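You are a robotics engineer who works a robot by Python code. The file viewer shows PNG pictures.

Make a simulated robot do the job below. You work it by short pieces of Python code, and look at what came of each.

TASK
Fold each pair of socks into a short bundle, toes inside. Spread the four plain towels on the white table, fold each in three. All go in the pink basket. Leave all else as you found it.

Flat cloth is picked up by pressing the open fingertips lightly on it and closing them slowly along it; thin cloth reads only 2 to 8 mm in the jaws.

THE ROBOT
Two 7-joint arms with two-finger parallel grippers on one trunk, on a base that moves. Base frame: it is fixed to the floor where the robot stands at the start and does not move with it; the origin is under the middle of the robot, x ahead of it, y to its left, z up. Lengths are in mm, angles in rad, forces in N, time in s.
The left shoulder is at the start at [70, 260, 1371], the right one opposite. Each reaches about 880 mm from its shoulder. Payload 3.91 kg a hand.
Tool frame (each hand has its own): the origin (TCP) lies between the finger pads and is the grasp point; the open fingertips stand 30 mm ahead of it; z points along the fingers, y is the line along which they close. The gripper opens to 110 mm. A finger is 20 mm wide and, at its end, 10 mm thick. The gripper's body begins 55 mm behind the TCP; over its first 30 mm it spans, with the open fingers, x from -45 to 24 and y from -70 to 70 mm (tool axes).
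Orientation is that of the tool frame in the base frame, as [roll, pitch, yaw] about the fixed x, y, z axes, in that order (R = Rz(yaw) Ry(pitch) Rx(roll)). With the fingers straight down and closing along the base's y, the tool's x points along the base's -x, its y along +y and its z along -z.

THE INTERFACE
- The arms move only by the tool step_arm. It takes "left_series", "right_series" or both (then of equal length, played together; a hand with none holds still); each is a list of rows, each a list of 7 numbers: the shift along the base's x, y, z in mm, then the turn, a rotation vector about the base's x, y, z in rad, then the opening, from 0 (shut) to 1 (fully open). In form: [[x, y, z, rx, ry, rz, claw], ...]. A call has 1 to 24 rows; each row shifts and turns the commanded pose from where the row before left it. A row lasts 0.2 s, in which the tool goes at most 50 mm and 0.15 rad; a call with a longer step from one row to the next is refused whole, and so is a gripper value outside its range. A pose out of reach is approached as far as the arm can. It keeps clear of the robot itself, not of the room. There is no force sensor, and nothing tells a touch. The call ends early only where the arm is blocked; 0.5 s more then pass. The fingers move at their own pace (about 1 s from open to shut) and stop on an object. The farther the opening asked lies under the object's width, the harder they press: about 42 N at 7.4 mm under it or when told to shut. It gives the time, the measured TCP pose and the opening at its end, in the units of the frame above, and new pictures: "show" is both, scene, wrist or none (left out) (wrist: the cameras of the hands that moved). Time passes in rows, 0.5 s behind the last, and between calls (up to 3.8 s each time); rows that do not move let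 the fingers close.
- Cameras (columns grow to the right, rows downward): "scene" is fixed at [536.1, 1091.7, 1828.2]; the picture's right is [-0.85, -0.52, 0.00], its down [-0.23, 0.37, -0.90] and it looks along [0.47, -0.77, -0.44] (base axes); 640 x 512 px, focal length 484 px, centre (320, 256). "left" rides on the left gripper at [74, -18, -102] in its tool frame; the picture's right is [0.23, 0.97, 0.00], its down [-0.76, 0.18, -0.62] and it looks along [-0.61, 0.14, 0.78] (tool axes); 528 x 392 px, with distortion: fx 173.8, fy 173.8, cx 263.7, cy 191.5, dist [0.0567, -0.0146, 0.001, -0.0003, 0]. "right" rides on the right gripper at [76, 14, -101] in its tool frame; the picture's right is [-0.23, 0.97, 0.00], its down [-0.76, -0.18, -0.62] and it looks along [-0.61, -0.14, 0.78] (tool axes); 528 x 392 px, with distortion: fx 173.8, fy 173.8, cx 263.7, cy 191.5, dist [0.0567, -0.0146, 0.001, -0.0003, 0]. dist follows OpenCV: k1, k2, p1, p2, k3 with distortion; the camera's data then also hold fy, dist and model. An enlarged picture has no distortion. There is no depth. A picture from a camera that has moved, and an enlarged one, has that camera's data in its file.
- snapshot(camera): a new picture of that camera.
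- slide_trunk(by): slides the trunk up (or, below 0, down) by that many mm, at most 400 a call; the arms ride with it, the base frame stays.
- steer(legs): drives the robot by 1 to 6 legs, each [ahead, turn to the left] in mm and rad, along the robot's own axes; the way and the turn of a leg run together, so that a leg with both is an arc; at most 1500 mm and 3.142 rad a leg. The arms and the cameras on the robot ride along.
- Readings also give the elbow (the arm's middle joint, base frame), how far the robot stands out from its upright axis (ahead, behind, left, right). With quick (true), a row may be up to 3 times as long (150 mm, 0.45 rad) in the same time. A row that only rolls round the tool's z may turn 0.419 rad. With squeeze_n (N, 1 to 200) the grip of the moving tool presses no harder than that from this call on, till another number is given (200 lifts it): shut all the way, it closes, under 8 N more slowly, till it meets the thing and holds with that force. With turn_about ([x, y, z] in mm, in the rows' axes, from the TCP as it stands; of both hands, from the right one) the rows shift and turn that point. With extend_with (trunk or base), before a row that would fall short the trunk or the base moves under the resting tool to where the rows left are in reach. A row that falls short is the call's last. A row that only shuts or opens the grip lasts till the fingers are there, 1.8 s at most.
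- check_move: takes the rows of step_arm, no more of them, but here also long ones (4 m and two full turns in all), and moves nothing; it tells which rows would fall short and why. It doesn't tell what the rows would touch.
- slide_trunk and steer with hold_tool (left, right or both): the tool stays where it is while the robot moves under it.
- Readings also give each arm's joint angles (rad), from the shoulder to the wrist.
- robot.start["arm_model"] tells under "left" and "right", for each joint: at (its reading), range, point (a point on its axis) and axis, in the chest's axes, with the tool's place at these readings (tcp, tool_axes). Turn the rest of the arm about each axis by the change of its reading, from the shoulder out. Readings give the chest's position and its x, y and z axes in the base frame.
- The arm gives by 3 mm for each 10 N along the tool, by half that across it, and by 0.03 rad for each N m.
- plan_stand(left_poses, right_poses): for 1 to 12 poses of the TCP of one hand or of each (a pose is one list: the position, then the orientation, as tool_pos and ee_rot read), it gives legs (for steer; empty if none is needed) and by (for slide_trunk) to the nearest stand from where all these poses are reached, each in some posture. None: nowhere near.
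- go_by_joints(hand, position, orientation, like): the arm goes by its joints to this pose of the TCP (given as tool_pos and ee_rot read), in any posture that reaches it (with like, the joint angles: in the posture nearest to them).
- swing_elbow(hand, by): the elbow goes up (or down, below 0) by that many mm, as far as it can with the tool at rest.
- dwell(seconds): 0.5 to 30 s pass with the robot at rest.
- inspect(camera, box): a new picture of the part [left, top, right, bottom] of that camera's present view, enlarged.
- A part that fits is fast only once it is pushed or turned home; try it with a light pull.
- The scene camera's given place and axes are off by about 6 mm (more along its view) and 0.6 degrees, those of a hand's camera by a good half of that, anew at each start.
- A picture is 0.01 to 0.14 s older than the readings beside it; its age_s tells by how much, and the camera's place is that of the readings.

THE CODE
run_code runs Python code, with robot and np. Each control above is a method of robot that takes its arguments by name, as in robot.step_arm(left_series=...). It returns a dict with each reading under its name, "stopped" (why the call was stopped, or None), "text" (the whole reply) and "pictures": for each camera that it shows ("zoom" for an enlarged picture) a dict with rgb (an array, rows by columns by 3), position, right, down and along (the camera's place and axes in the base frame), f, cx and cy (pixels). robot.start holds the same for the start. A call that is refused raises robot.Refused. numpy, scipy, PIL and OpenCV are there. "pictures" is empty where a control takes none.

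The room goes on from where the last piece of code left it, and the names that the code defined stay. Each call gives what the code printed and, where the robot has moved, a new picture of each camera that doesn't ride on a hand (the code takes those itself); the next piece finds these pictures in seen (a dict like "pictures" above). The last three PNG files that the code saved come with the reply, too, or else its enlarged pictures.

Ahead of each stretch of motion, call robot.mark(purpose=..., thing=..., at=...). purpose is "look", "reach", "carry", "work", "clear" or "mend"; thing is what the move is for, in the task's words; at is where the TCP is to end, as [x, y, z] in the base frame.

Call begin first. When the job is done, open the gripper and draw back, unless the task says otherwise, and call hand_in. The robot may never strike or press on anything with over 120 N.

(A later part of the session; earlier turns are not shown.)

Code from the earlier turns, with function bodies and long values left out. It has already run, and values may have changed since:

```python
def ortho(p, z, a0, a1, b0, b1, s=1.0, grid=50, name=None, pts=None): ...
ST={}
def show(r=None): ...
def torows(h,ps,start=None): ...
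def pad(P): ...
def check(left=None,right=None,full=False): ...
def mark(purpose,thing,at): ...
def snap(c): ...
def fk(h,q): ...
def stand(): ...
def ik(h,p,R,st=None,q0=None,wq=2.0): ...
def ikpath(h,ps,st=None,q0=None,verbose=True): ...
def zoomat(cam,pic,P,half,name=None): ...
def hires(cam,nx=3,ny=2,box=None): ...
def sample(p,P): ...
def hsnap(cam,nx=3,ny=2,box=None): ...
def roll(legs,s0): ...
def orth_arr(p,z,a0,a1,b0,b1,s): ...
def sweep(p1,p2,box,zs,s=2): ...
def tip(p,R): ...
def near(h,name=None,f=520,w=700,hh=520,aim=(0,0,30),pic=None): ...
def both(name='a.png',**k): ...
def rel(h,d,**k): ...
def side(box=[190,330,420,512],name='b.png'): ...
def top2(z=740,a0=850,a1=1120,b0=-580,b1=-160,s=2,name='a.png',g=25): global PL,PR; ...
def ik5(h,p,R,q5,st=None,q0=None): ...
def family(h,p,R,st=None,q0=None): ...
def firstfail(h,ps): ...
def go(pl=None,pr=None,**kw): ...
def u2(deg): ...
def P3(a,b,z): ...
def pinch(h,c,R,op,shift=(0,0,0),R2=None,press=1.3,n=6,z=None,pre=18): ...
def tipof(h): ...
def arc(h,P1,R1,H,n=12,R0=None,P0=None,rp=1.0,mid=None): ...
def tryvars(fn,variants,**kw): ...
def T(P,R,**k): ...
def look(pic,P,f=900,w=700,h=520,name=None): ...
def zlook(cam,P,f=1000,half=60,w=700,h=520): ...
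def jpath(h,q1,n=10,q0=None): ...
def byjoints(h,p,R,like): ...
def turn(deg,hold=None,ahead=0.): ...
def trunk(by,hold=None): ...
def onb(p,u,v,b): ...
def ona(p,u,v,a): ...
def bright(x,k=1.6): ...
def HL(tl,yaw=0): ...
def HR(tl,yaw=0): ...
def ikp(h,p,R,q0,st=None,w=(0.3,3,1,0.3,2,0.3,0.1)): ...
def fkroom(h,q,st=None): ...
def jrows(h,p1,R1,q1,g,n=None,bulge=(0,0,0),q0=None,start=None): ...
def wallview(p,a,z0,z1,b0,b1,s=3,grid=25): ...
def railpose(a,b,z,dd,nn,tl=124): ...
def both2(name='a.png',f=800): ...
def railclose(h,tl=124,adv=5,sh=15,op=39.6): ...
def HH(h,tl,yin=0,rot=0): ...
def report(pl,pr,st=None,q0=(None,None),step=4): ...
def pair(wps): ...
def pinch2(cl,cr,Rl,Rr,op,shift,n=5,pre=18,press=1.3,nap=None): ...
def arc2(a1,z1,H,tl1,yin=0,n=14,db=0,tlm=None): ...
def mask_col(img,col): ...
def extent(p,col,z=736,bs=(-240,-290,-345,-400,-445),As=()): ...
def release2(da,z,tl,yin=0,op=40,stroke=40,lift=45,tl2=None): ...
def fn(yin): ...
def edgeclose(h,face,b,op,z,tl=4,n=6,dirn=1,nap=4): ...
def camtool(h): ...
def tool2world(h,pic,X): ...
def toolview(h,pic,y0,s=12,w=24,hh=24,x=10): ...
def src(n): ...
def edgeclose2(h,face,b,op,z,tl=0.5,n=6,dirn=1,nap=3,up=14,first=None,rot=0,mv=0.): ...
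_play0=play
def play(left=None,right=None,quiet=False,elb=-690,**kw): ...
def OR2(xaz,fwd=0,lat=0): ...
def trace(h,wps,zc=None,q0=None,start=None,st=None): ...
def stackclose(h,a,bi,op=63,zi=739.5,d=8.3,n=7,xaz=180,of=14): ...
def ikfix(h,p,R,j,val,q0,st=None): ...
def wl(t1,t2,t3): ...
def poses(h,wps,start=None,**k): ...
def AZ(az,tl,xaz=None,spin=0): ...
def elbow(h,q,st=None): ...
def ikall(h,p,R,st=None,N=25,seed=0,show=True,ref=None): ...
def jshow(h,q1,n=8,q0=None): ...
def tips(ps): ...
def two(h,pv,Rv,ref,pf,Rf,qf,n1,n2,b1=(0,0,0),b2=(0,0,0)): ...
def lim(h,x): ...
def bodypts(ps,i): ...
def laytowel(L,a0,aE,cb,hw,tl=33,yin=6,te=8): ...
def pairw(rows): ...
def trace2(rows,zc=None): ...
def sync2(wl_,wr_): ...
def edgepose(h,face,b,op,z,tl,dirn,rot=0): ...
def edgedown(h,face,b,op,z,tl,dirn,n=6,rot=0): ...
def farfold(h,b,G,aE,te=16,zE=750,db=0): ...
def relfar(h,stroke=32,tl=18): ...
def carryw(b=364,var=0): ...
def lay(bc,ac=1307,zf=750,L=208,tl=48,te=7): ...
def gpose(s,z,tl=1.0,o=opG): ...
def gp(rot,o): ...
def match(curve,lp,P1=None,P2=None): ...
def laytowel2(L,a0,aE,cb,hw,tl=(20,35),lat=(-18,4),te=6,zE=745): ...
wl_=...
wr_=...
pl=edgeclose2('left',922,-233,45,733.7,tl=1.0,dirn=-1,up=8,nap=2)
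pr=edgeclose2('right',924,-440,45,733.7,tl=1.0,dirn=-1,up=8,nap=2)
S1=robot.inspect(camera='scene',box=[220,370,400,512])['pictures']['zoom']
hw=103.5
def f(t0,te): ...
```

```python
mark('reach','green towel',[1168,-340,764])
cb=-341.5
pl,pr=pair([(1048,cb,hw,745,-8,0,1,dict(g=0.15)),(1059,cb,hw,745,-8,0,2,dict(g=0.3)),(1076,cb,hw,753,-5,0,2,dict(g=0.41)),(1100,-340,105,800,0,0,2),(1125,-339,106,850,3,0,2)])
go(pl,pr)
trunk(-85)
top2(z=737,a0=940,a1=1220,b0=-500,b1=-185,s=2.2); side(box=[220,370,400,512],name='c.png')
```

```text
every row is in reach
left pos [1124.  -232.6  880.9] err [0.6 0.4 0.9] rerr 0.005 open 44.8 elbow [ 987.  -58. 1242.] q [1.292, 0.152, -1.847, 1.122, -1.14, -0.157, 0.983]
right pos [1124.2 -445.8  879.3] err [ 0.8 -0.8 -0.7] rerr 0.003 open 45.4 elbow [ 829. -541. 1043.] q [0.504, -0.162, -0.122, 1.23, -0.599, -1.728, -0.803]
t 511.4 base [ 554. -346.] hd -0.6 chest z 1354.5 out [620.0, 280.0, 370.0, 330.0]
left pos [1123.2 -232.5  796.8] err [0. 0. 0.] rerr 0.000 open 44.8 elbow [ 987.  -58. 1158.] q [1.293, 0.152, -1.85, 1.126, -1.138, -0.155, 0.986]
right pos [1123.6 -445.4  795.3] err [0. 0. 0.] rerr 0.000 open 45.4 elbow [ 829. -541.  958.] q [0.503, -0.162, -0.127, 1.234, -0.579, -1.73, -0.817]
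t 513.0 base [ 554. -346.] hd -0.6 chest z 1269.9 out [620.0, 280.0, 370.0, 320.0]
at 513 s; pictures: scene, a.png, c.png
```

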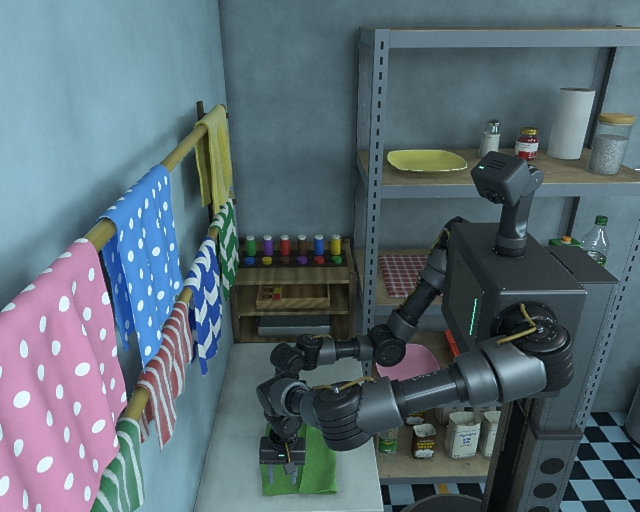

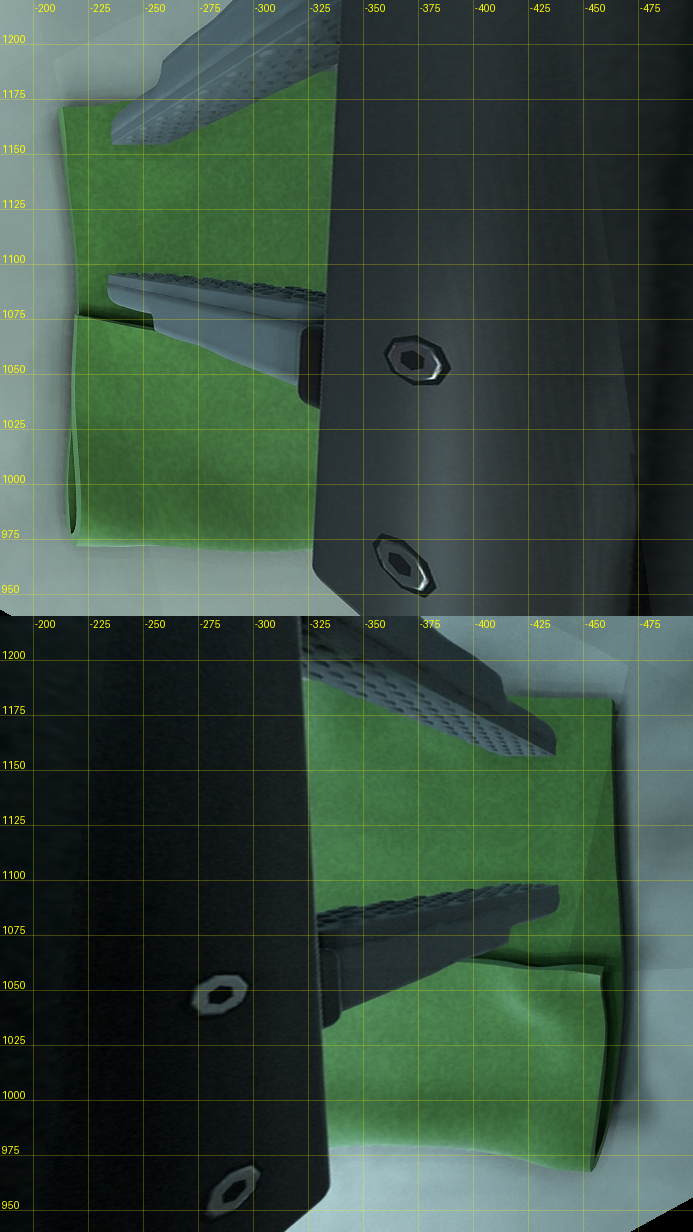

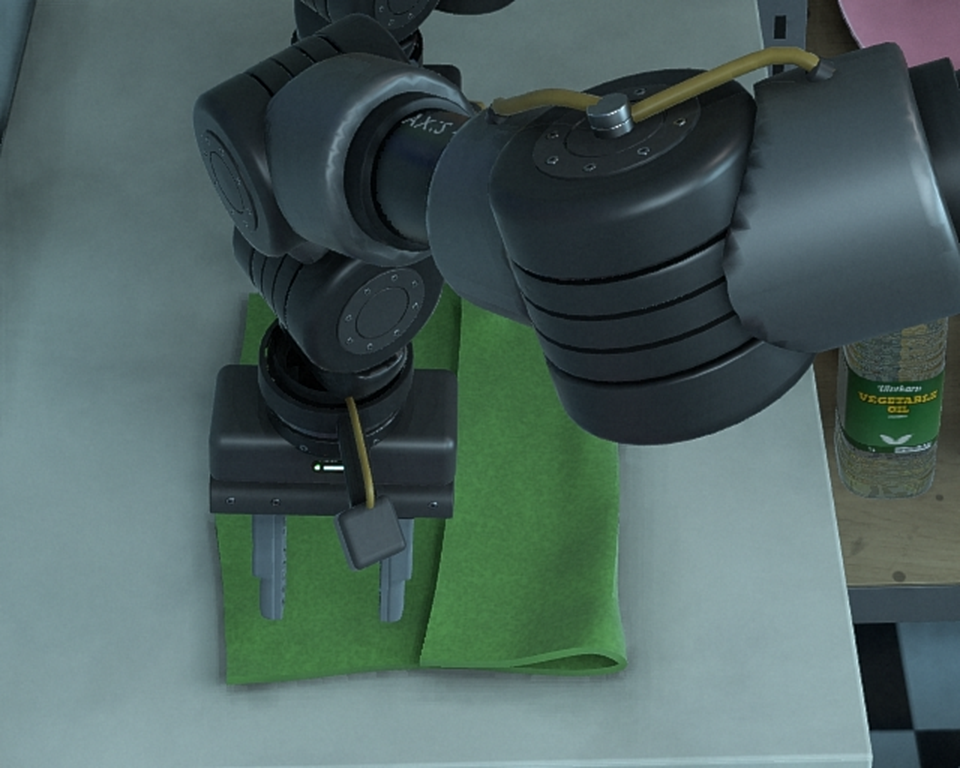

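```python
pl=edgeclose2('left',1144,-232,46,733.6,tl=-1.0,up=12,nap=2)
pr=edgeclose2('right',1149,-445,46,733.6,tl=-1.0,up=12,nap=2)
go(pl,pr); both2('b.png',f=700)
top2(z=737,a0=940,a1=1220,b0=-500,b1=-185,s=2.2)
```

```text
every row is in reach
left pos [1147.5 -232.6  763.7] err [ 1.  -0.6  0.1] rerr 0.003 open 3.8 elbow [ 981. -114. 1140.] q [1.253, 0.002, -1.972, 0.733, -1.079, 0.084, 0.819]
right pos [1152.4 -445.   763.9] err [ 0.9 -0.   0.3] rerr 0.005 open 6.4 elbow [ 872. -548.  989.] q [0.644, -0.14, -0.175, 0.897, -0.522, -1.569, -0.834]
t 515.7 base [ 554. -346.] hd -0.6 chest z 1270.0 out [660.0, 280.0, 330.0, 320.0]
at 516 s; pictures: scene, b.png, a.png
```

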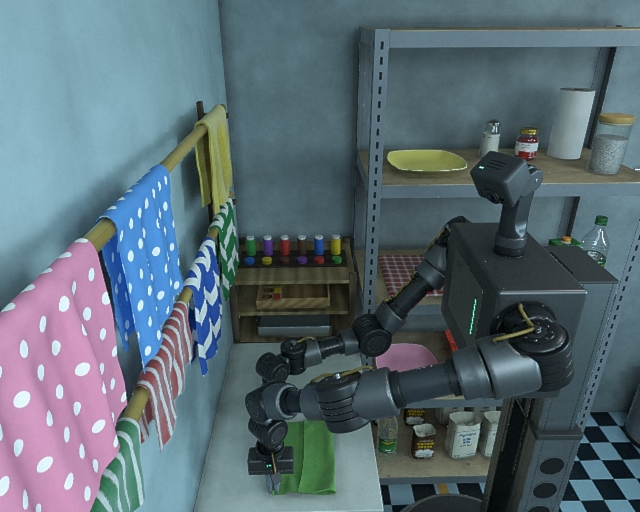

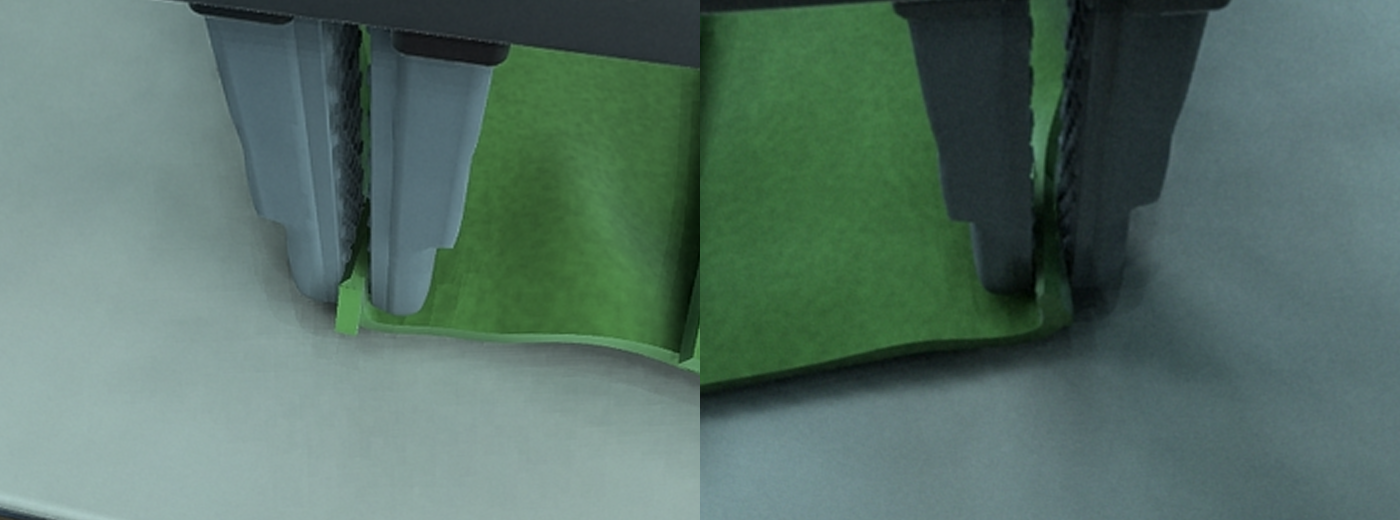

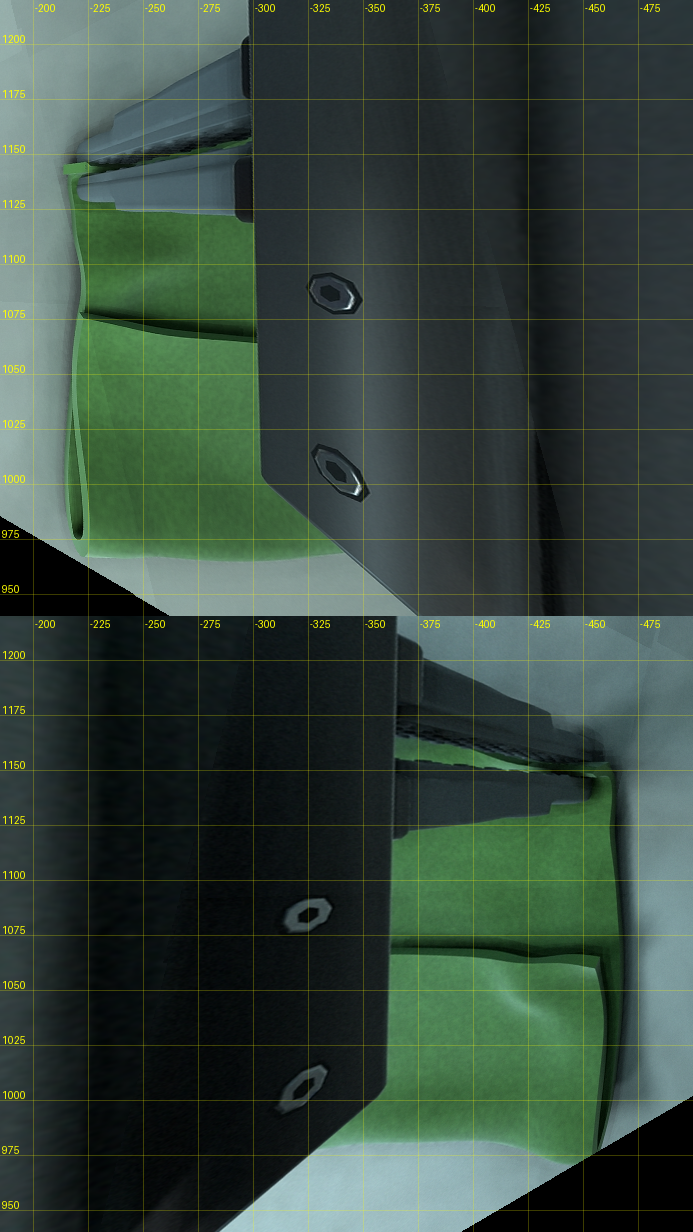

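```python
mark('work','green towel',[1015,-340,779])
def f(te): return sync2(farfold('left',-232,1089,1030,te,db=-3),farfold('right',-445,1080,1016,te,db=2))
report(*f(18))
tryvars(f,[(18,),(14,),(22,)])
top2(z=741,a0=930,a1=1130,b0=-500,b1=-185,s=2.8); both2('b.png',f=500); side(box=[260,400,380,510],name='c.png')
```

```text
left maxerr 0.0 elbow b -94.0 -15.0 q2min 0.06 |q5|max 1.15 q6min -0.71 end [ 1.23  0.26 -1.97  1.72 -1.08 -0.71  1.42] [ 974.  -18. 1134.]
right maxerr 0.0 elbow b -609.0 -535.0 q2min -0.18 |q5|max 0.65 q6min -1.83 end [ 0.15  0.04 -0.44  1.78 -0.63 -1.62 -0.51] [ 706. -609.  900.]
variant (18,)
left pos [1020.4 -234.9  777.5] err [-0.3  0.1 -1. ] rerr 0.005 open 3.8 elbow [ 970.  -16. 1129.] q [1.211, 0.262, -1.948, 1.709, -1.091, -0.717, 1.405]
right pos [1006.4 -443.6  776.8] err [-0.4 -0.6 -1.7] rerr 0.003 open 3.8 elbow [ 704. -623.  901.] q [0.147, 0.087, -0.541, 1.792, -0.314, -1.607, -0.716]
t 518.5 base [ 554. -346.] hd -0.6 chest z 1270.9 out [500.0, 280.0, 400.0, 340.0]
at 518 s; pictures: scene, a.png, b.png, c.png
```

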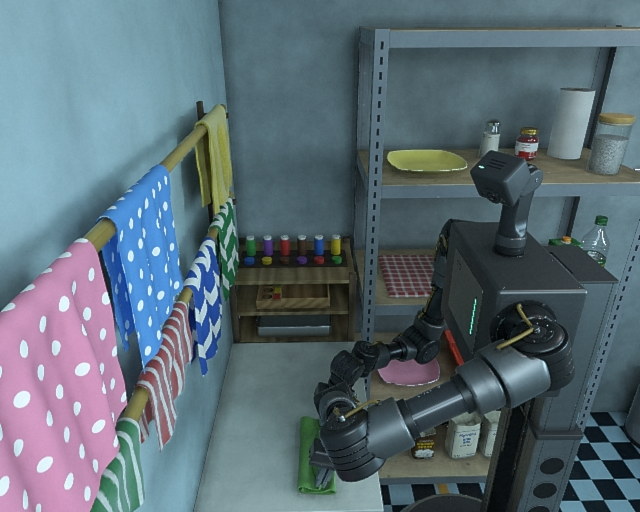

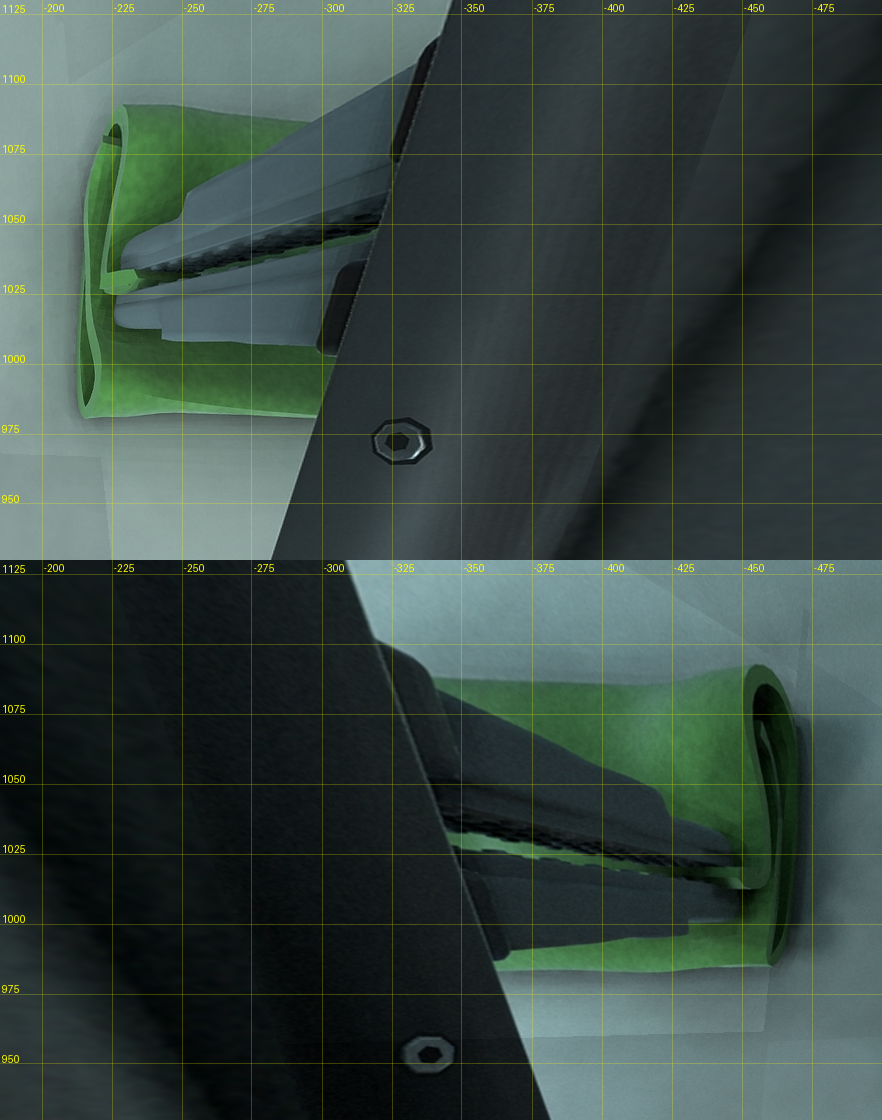

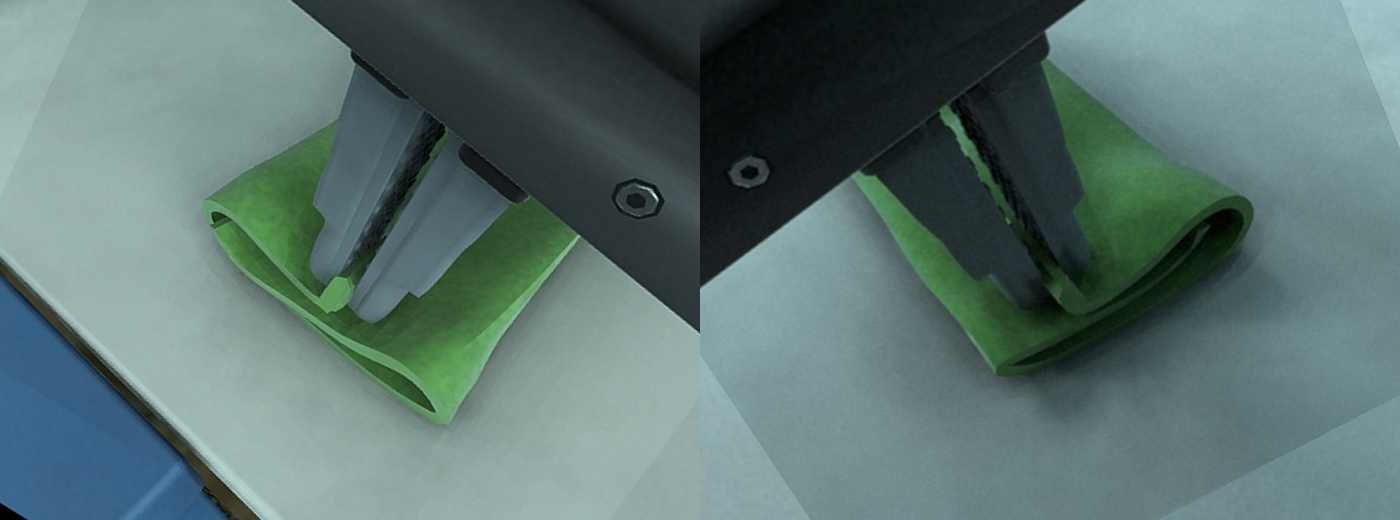

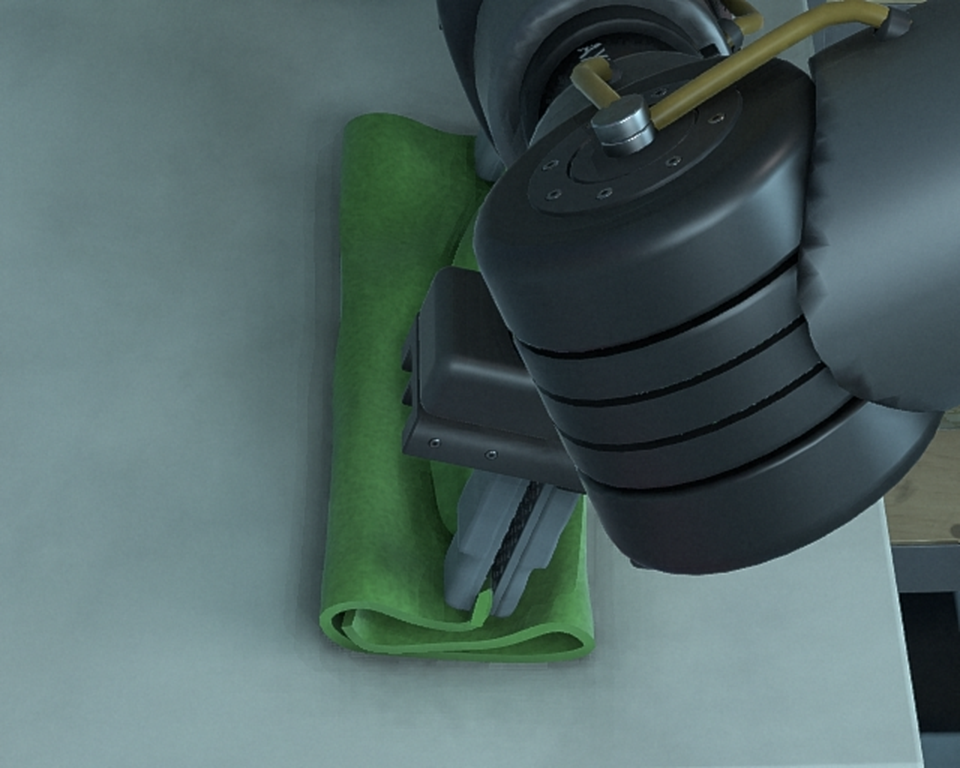

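```python
mark('clear','green towel',[1010,-340,840])
def relfar(h,stroke=32,tl=18):
    a,b,z=tipof(h)
    return [T([a-4,b,z+1],HH(h,tl),g=0.15,n=1),T([a-14,b,z+3],HH(h,tl),g=0.32,n=2),T([a-stroke-8,b,z+6],HH(h,tl-4),n=2),T([a-stroke-6,b,z+32],HH(h,tl-3),n=1),T([1020,b,812],HH(h,tl),n=2)]
pl,pr=sync2(relfar('left',32),relfar('right',32)); report(pl,pr); go(pl,pr)
top2(z=743,a0=930,a1=1130,b0=-500,b1=-185,s=2.8); both2('b.png',f=500); side(box=[260,400,380,510],name='c.png')
```

```text
left maxerr 0.0 elbow b -19.0 -16.0 q2min 0.26 |q5|max 1.28 q6min -0.74 end [ 1.33  0.27 -1.91  1.9  -1.28 -0.66  1.64] [ 986.  -17. 1171.]
right maxerr 0.0 elbow b -626.0 -590.0 q2min -0.01 |q5|max 0.31 q6min -1.8 end [ 0.16 -0.01 -0.45  1.93 -0.31 -1.8  -0.84] [ 709. -590.  902.]
every row is in reach
left pos [1010.4 -235.1  840.2] err [-0.3 -0.1 -0.3] rerr 0.006 open 34.9 elbow [ 989.  -22. 1182.] q [1.365, 0.244, -1.967, 1.899, -1.234, -0.642, 1.655]
right pos [1010.6 -443.6  839.4] err [-0.1 -0.6 -1.1] rerr 0.005 open 34.9 elbow [ 708. -590.  901.] q [0.152, -0.003, -0.438, 1.936, -0.316, -1.796, -0.836]
t 520.5 base [ 554. -346.] hd -0.6 chest z 1270.6 out [500.0, 280.0, 390.0, 320.0]
at 521 s; pictures: scene, a.png, b.png, c.png
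```

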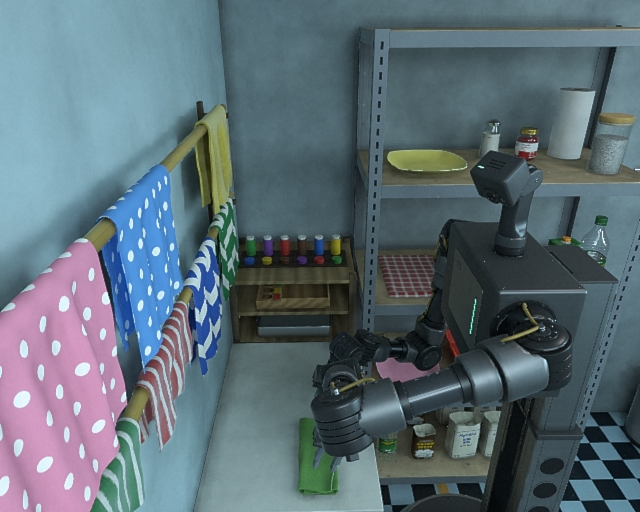

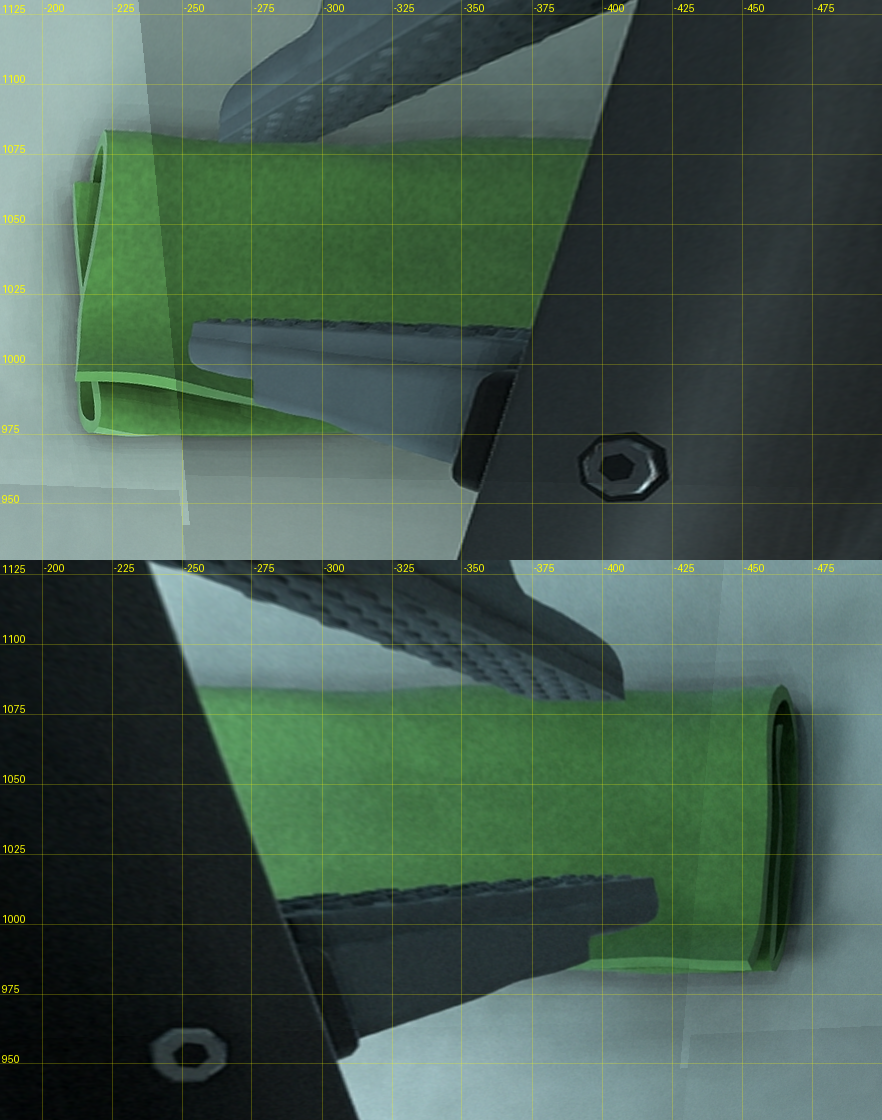

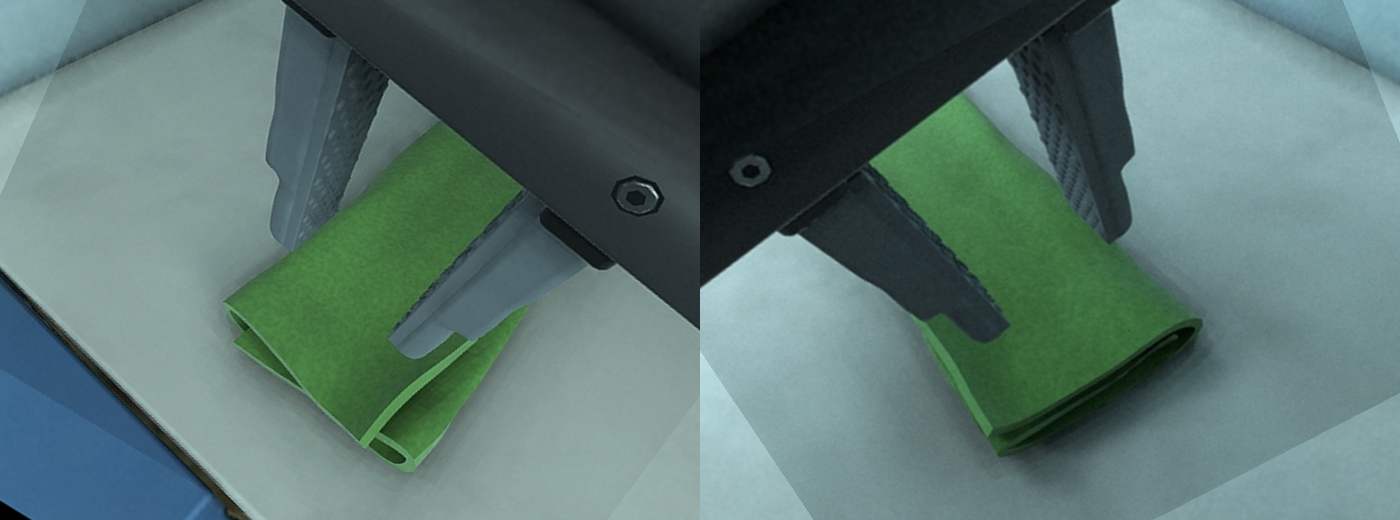

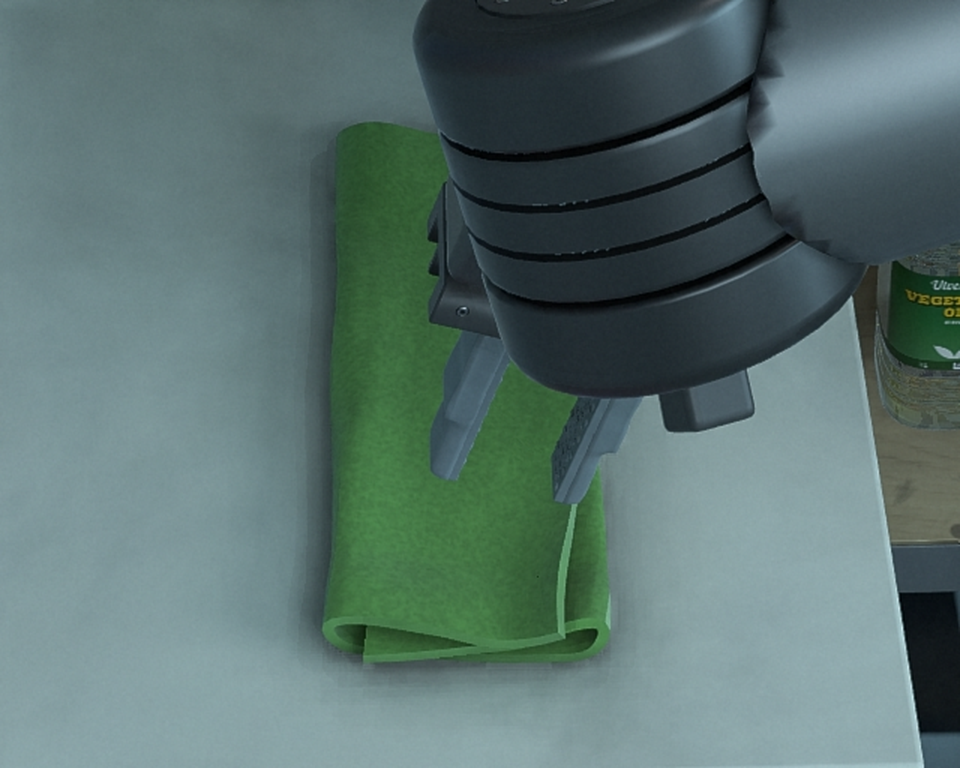

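```python
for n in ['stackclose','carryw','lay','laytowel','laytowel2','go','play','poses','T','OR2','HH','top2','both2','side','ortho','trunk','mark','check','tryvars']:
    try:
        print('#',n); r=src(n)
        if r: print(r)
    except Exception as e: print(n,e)
show(ST) if False else None
```

```text
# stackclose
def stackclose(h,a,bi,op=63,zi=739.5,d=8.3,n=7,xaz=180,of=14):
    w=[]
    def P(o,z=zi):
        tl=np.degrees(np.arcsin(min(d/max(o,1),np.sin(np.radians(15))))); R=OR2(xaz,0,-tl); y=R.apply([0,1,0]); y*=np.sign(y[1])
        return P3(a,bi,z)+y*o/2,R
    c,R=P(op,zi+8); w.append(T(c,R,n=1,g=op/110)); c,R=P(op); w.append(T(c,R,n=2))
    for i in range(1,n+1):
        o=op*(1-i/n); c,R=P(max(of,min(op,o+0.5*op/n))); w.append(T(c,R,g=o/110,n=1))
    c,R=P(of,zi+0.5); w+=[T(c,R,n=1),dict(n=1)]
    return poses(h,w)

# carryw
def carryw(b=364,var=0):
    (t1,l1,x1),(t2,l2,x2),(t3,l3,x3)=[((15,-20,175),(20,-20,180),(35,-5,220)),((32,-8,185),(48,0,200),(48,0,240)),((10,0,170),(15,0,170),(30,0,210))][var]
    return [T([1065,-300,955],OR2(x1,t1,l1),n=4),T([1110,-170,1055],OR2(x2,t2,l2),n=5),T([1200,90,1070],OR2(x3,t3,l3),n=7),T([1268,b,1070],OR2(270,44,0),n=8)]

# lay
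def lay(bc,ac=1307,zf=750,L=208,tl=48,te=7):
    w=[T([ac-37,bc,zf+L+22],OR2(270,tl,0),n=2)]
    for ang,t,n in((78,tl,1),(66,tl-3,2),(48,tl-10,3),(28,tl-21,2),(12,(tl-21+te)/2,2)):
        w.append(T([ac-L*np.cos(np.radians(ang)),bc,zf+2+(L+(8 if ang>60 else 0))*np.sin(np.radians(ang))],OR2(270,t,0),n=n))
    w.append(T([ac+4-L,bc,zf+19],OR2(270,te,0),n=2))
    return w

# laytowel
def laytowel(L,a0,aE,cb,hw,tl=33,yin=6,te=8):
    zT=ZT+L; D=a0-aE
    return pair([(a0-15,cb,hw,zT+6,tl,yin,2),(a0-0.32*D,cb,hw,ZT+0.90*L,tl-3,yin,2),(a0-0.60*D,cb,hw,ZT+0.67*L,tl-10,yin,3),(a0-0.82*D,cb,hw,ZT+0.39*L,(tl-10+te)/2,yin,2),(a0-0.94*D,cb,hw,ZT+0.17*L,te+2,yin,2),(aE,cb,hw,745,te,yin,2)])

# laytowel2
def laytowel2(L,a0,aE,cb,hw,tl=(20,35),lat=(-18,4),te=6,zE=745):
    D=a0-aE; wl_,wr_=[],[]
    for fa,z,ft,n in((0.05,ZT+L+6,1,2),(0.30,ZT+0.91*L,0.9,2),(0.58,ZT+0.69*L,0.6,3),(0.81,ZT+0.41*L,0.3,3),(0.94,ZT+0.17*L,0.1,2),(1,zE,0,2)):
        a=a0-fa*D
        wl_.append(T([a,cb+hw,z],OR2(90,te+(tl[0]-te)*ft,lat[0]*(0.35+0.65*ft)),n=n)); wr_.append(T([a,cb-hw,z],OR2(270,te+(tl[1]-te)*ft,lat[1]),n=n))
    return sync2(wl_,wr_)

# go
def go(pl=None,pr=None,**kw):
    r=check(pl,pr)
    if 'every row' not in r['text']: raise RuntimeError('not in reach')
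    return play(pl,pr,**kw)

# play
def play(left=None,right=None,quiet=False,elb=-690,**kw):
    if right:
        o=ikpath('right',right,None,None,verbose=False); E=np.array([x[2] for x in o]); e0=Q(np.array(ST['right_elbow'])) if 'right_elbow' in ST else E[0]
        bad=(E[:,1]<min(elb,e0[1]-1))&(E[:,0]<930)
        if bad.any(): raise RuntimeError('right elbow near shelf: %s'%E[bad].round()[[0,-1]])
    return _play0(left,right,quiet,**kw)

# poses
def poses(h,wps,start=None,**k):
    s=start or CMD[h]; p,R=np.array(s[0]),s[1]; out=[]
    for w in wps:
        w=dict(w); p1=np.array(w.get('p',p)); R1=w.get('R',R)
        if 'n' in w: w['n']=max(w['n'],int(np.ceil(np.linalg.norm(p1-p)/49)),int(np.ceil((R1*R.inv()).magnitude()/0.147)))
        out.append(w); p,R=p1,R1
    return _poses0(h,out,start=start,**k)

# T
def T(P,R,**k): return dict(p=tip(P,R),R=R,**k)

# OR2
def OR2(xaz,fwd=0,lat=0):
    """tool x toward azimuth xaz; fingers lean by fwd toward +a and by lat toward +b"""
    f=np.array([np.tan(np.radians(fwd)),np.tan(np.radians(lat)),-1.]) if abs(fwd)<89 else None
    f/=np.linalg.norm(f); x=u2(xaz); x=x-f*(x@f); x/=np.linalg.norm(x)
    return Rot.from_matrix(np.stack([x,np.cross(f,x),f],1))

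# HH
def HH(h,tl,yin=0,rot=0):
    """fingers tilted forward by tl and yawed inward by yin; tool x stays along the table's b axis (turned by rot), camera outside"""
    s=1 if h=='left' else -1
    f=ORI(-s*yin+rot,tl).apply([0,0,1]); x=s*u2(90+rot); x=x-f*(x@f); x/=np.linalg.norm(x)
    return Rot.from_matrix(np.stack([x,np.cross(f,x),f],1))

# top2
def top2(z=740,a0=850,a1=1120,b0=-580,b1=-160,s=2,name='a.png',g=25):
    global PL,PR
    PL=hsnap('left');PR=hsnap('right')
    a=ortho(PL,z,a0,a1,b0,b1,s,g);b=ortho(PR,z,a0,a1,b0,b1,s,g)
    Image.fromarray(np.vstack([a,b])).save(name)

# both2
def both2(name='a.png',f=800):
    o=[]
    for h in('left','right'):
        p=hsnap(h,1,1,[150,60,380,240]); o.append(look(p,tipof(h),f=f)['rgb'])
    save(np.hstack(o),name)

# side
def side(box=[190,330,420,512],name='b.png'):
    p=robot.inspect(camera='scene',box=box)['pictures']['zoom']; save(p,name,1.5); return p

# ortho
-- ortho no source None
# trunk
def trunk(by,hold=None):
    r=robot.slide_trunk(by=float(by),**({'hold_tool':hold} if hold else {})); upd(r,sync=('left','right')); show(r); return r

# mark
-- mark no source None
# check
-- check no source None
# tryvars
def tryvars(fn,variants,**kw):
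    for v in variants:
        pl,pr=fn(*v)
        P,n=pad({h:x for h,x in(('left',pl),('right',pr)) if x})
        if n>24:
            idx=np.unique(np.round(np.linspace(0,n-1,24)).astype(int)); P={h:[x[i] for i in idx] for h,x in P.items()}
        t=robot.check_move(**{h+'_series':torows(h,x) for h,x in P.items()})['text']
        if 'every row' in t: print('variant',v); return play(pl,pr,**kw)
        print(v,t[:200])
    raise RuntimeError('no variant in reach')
at 521 s; pictures: none, as the robot has not moved
```

```python
top2(z=738,a0=930,a1=1150,b0=-520,b1=-150,s=2.4,name='a.png')
p=side([150,250,450,512],'b.png')
print(tipof('left'),tipof('right'))
import inspect as _i
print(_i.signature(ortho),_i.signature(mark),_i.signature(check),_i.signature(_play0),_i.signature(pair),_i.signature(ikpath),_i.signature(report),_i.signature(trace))
```

```text
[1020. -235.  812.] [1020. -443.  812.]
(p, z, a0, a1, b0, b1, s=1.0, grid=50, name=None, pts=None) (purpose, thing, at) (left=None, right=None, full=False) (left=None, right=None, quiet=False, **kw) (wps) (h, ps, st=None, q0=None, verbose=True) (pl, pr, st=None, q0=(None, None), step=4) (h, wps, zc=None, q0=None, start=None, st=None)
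at 521 s; pictures: a.png, b.png
```

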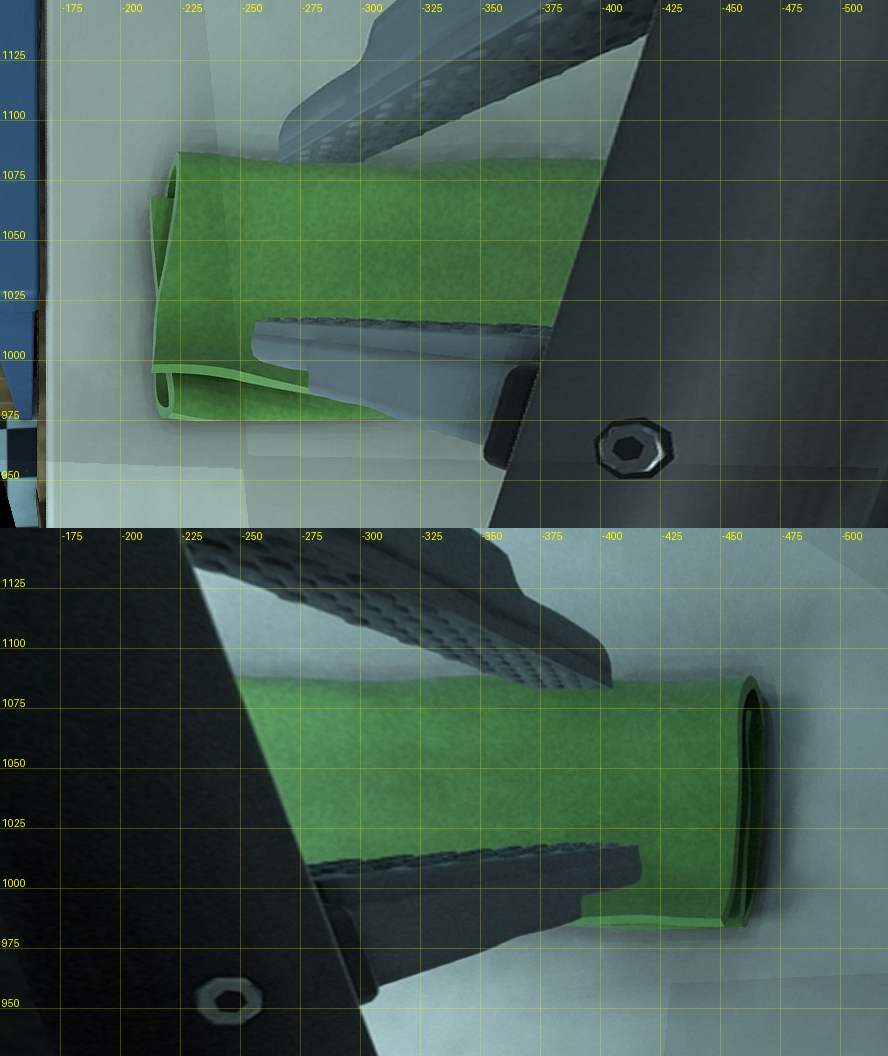

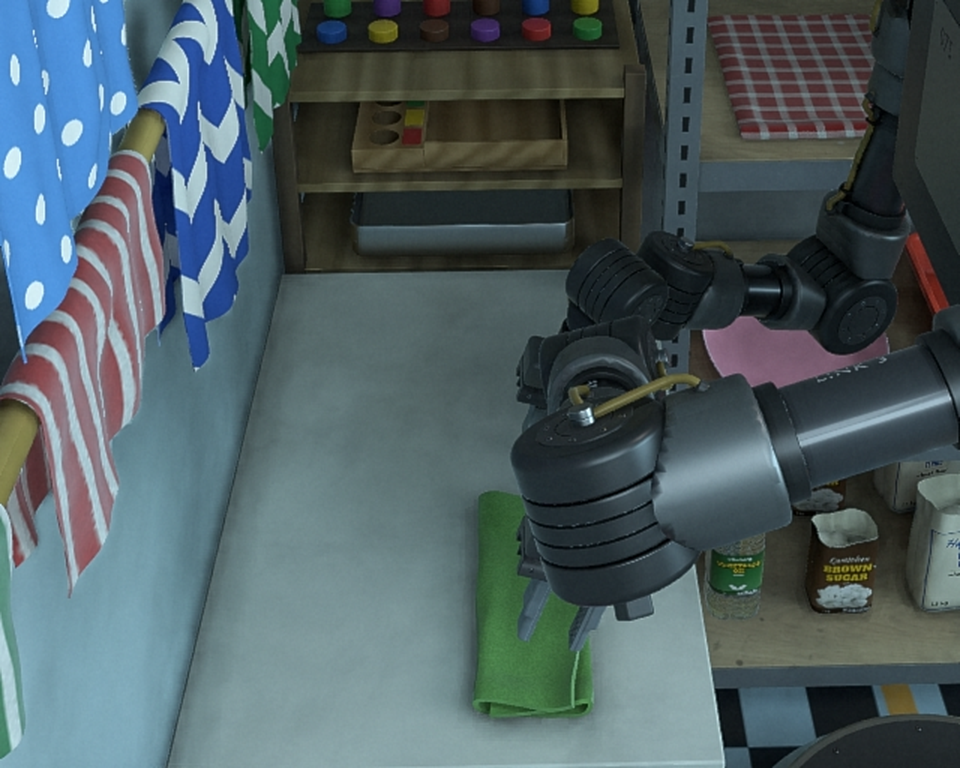

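```python
aG,bE=1034,-217
mark('reach','green towel (folded)',[aG,bE-20,765])
trunk(75)
print(tipof('left'),tipof('right'))
pl=poses('left',[T([aG,bE-15,840],OR2(138,20,-6),g=.5,n=7),T([aG,bE-20,765],OR2(181,4,-8),g=64/110,n=7)])
pr=poses('right',[T([1030,-520,985],HH('right',40,10),g=39.6/110,n=10)])
report(pl,pr)
print(check(pl,pr)['text'][:300])
```

```text
left pos [1011.1 -234.8  914.2] err [0. 0. 0.] rerr 0.000 open 34.9 elbow [ 989.  -22. 1258.] q [1.367, 0.244, -1.97, 1.899, -1.229, -0.642, 1.655]
right pos [1011.1 -443.6  913.9] err [0. 0. 0.] rerr 0.000 open 34.9 elbow [ 707. -589.  975.] q [0.15, -0.007, -0.431, 1.937, -0.328, -1.798, -0.833]
t 522.0 base [ 554. -346.] hd -0.6 chest z 1345.1 out [500.0, 280.0, 390.0, 320.0]
[1020.35263575 -234.72603665  885.65381624] [1020.49727909 -443.46490982  885.40035888]
left maxerr 0.0 elbow b -15.0 28.0 q2min 0.27 |q5|max 1.2 q6min -0.77 end [ 1.    0.34 -1.67  1.4  -1.   -0.45  2.51] [ 935.   10. 1145.]
right maxerr 0.0 elbow b -607.0 -588.0 q2min -0.03 |q5|max 0.33 q6min -1.79 end [-0.01 -0.03 -0.16  2.33 -0.18 -1.62 -1.3 ] [ 647. -588.  967.]
every row is in reach
every row is in reach
at 522 s; pictures: scene
```

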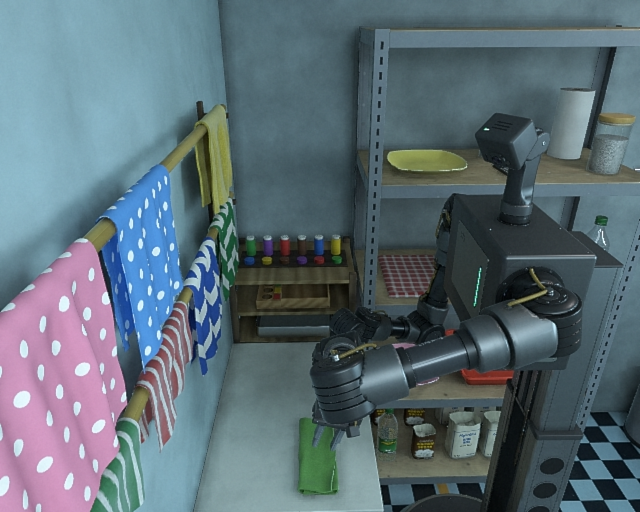

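```python
go(pl,pr)
p=hsnap('left')
ortho(p,738,950,1120,-330,-160,4,10,name='a.png')
side([250,380,400,512],'b.png')
```

```text
every row is in reach
left pos [1031.9 -233.3  795.1] err [ 0.  -0.4  0.5] rerr 0.005 open 64.0 elbow [ 933.    8. 1143.] q [0.998, 0.333, -1.655, 1.386, -1.014, -0.45, 2.505]
right pos [1010.9 -522.8 1008.7] err [-0.1  0.6  0.7] rerr 0.006 open 40.0 elbow [ 648. -590.  966.] q [-0.014, -0.028, -0.155, 2.332, -0.197, -1.625, -1.272]
t 525.3 base [ 554. -346.] hd -0.6 chest z 1344.7 out [550.0, 280.0, 430.0, 320.0]
at 525 s; pictures: scene, a.png, b.png
```

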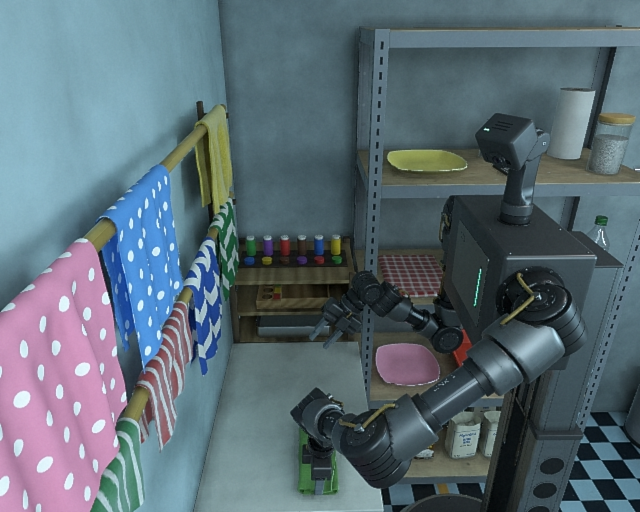

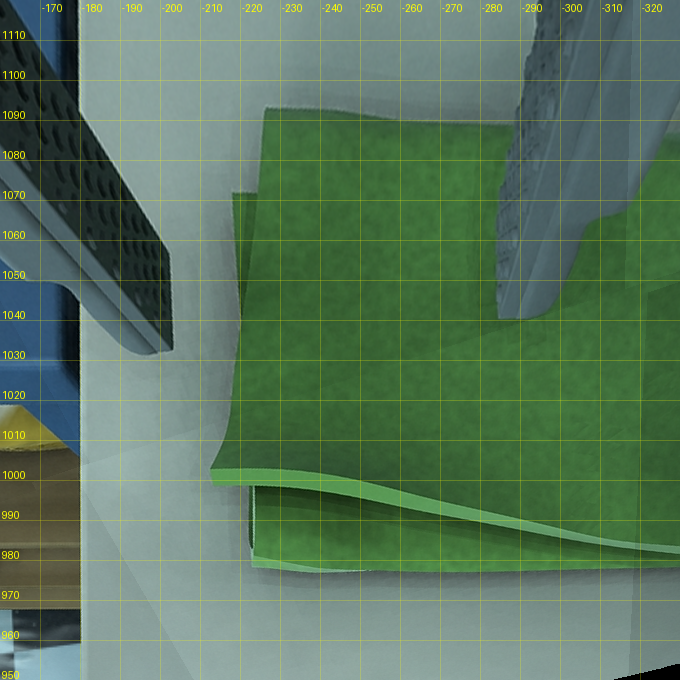

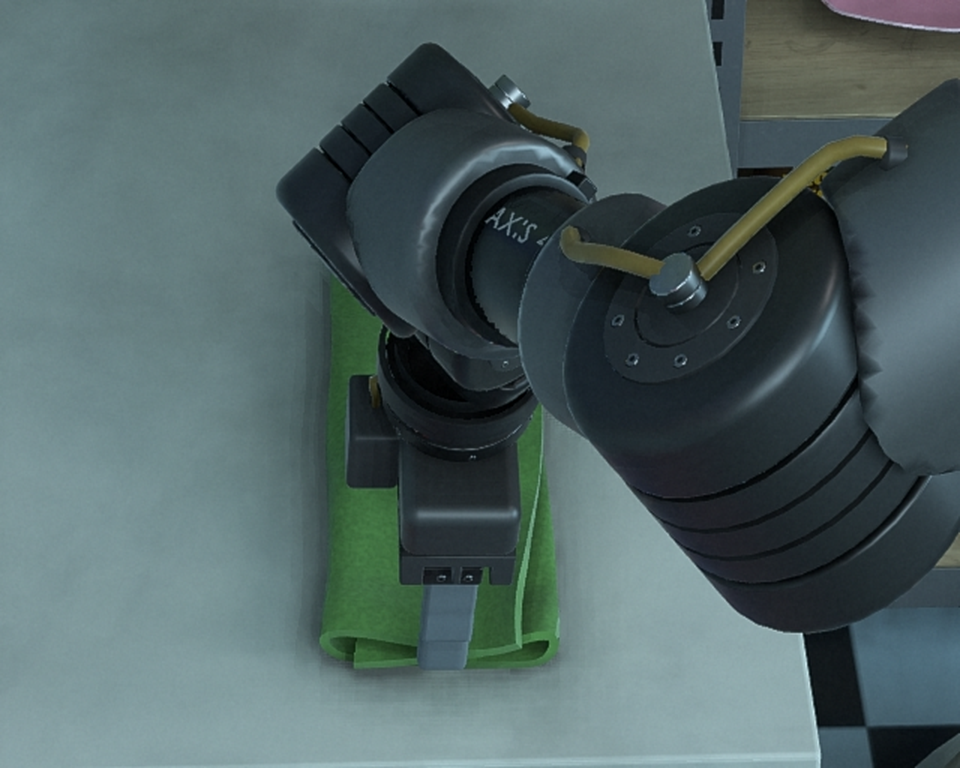

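```python
mark('reach','green towel (folded)',[aG,-262,740])
go(stackclose('left',aG+1,-270,op=64,zi=739.8,d=8.6))
both2('a.png')
side([280,420,380,512],'b.png')
```

```text
every row is in reach
left pos [1035.2 -254.4  770. ] err [0.2 1.1 2.5] rerr 0.007 open 10.2 elbow [ 928.   -5. 1130.] q [0.96, 0.295, -1.656, 1.225, -0.904, -0.272, 2.353]
right pos [1010.5 -522.4 1008.7] err [-0.5  0.9  0.7] rerr 0.006 open 40.0 elbow [ 648. -590.  966.] q [-0.014, -0.026, -0.155, 2.33, -0.199, -1.625, -1.271]
t 528.4 base [ 554. -346.] hd -0.6 chest z 1344.7 out [560.0, 280.0, 410.0, 320.0]
at 528 s; pictures: scene, a.png, b.png
```

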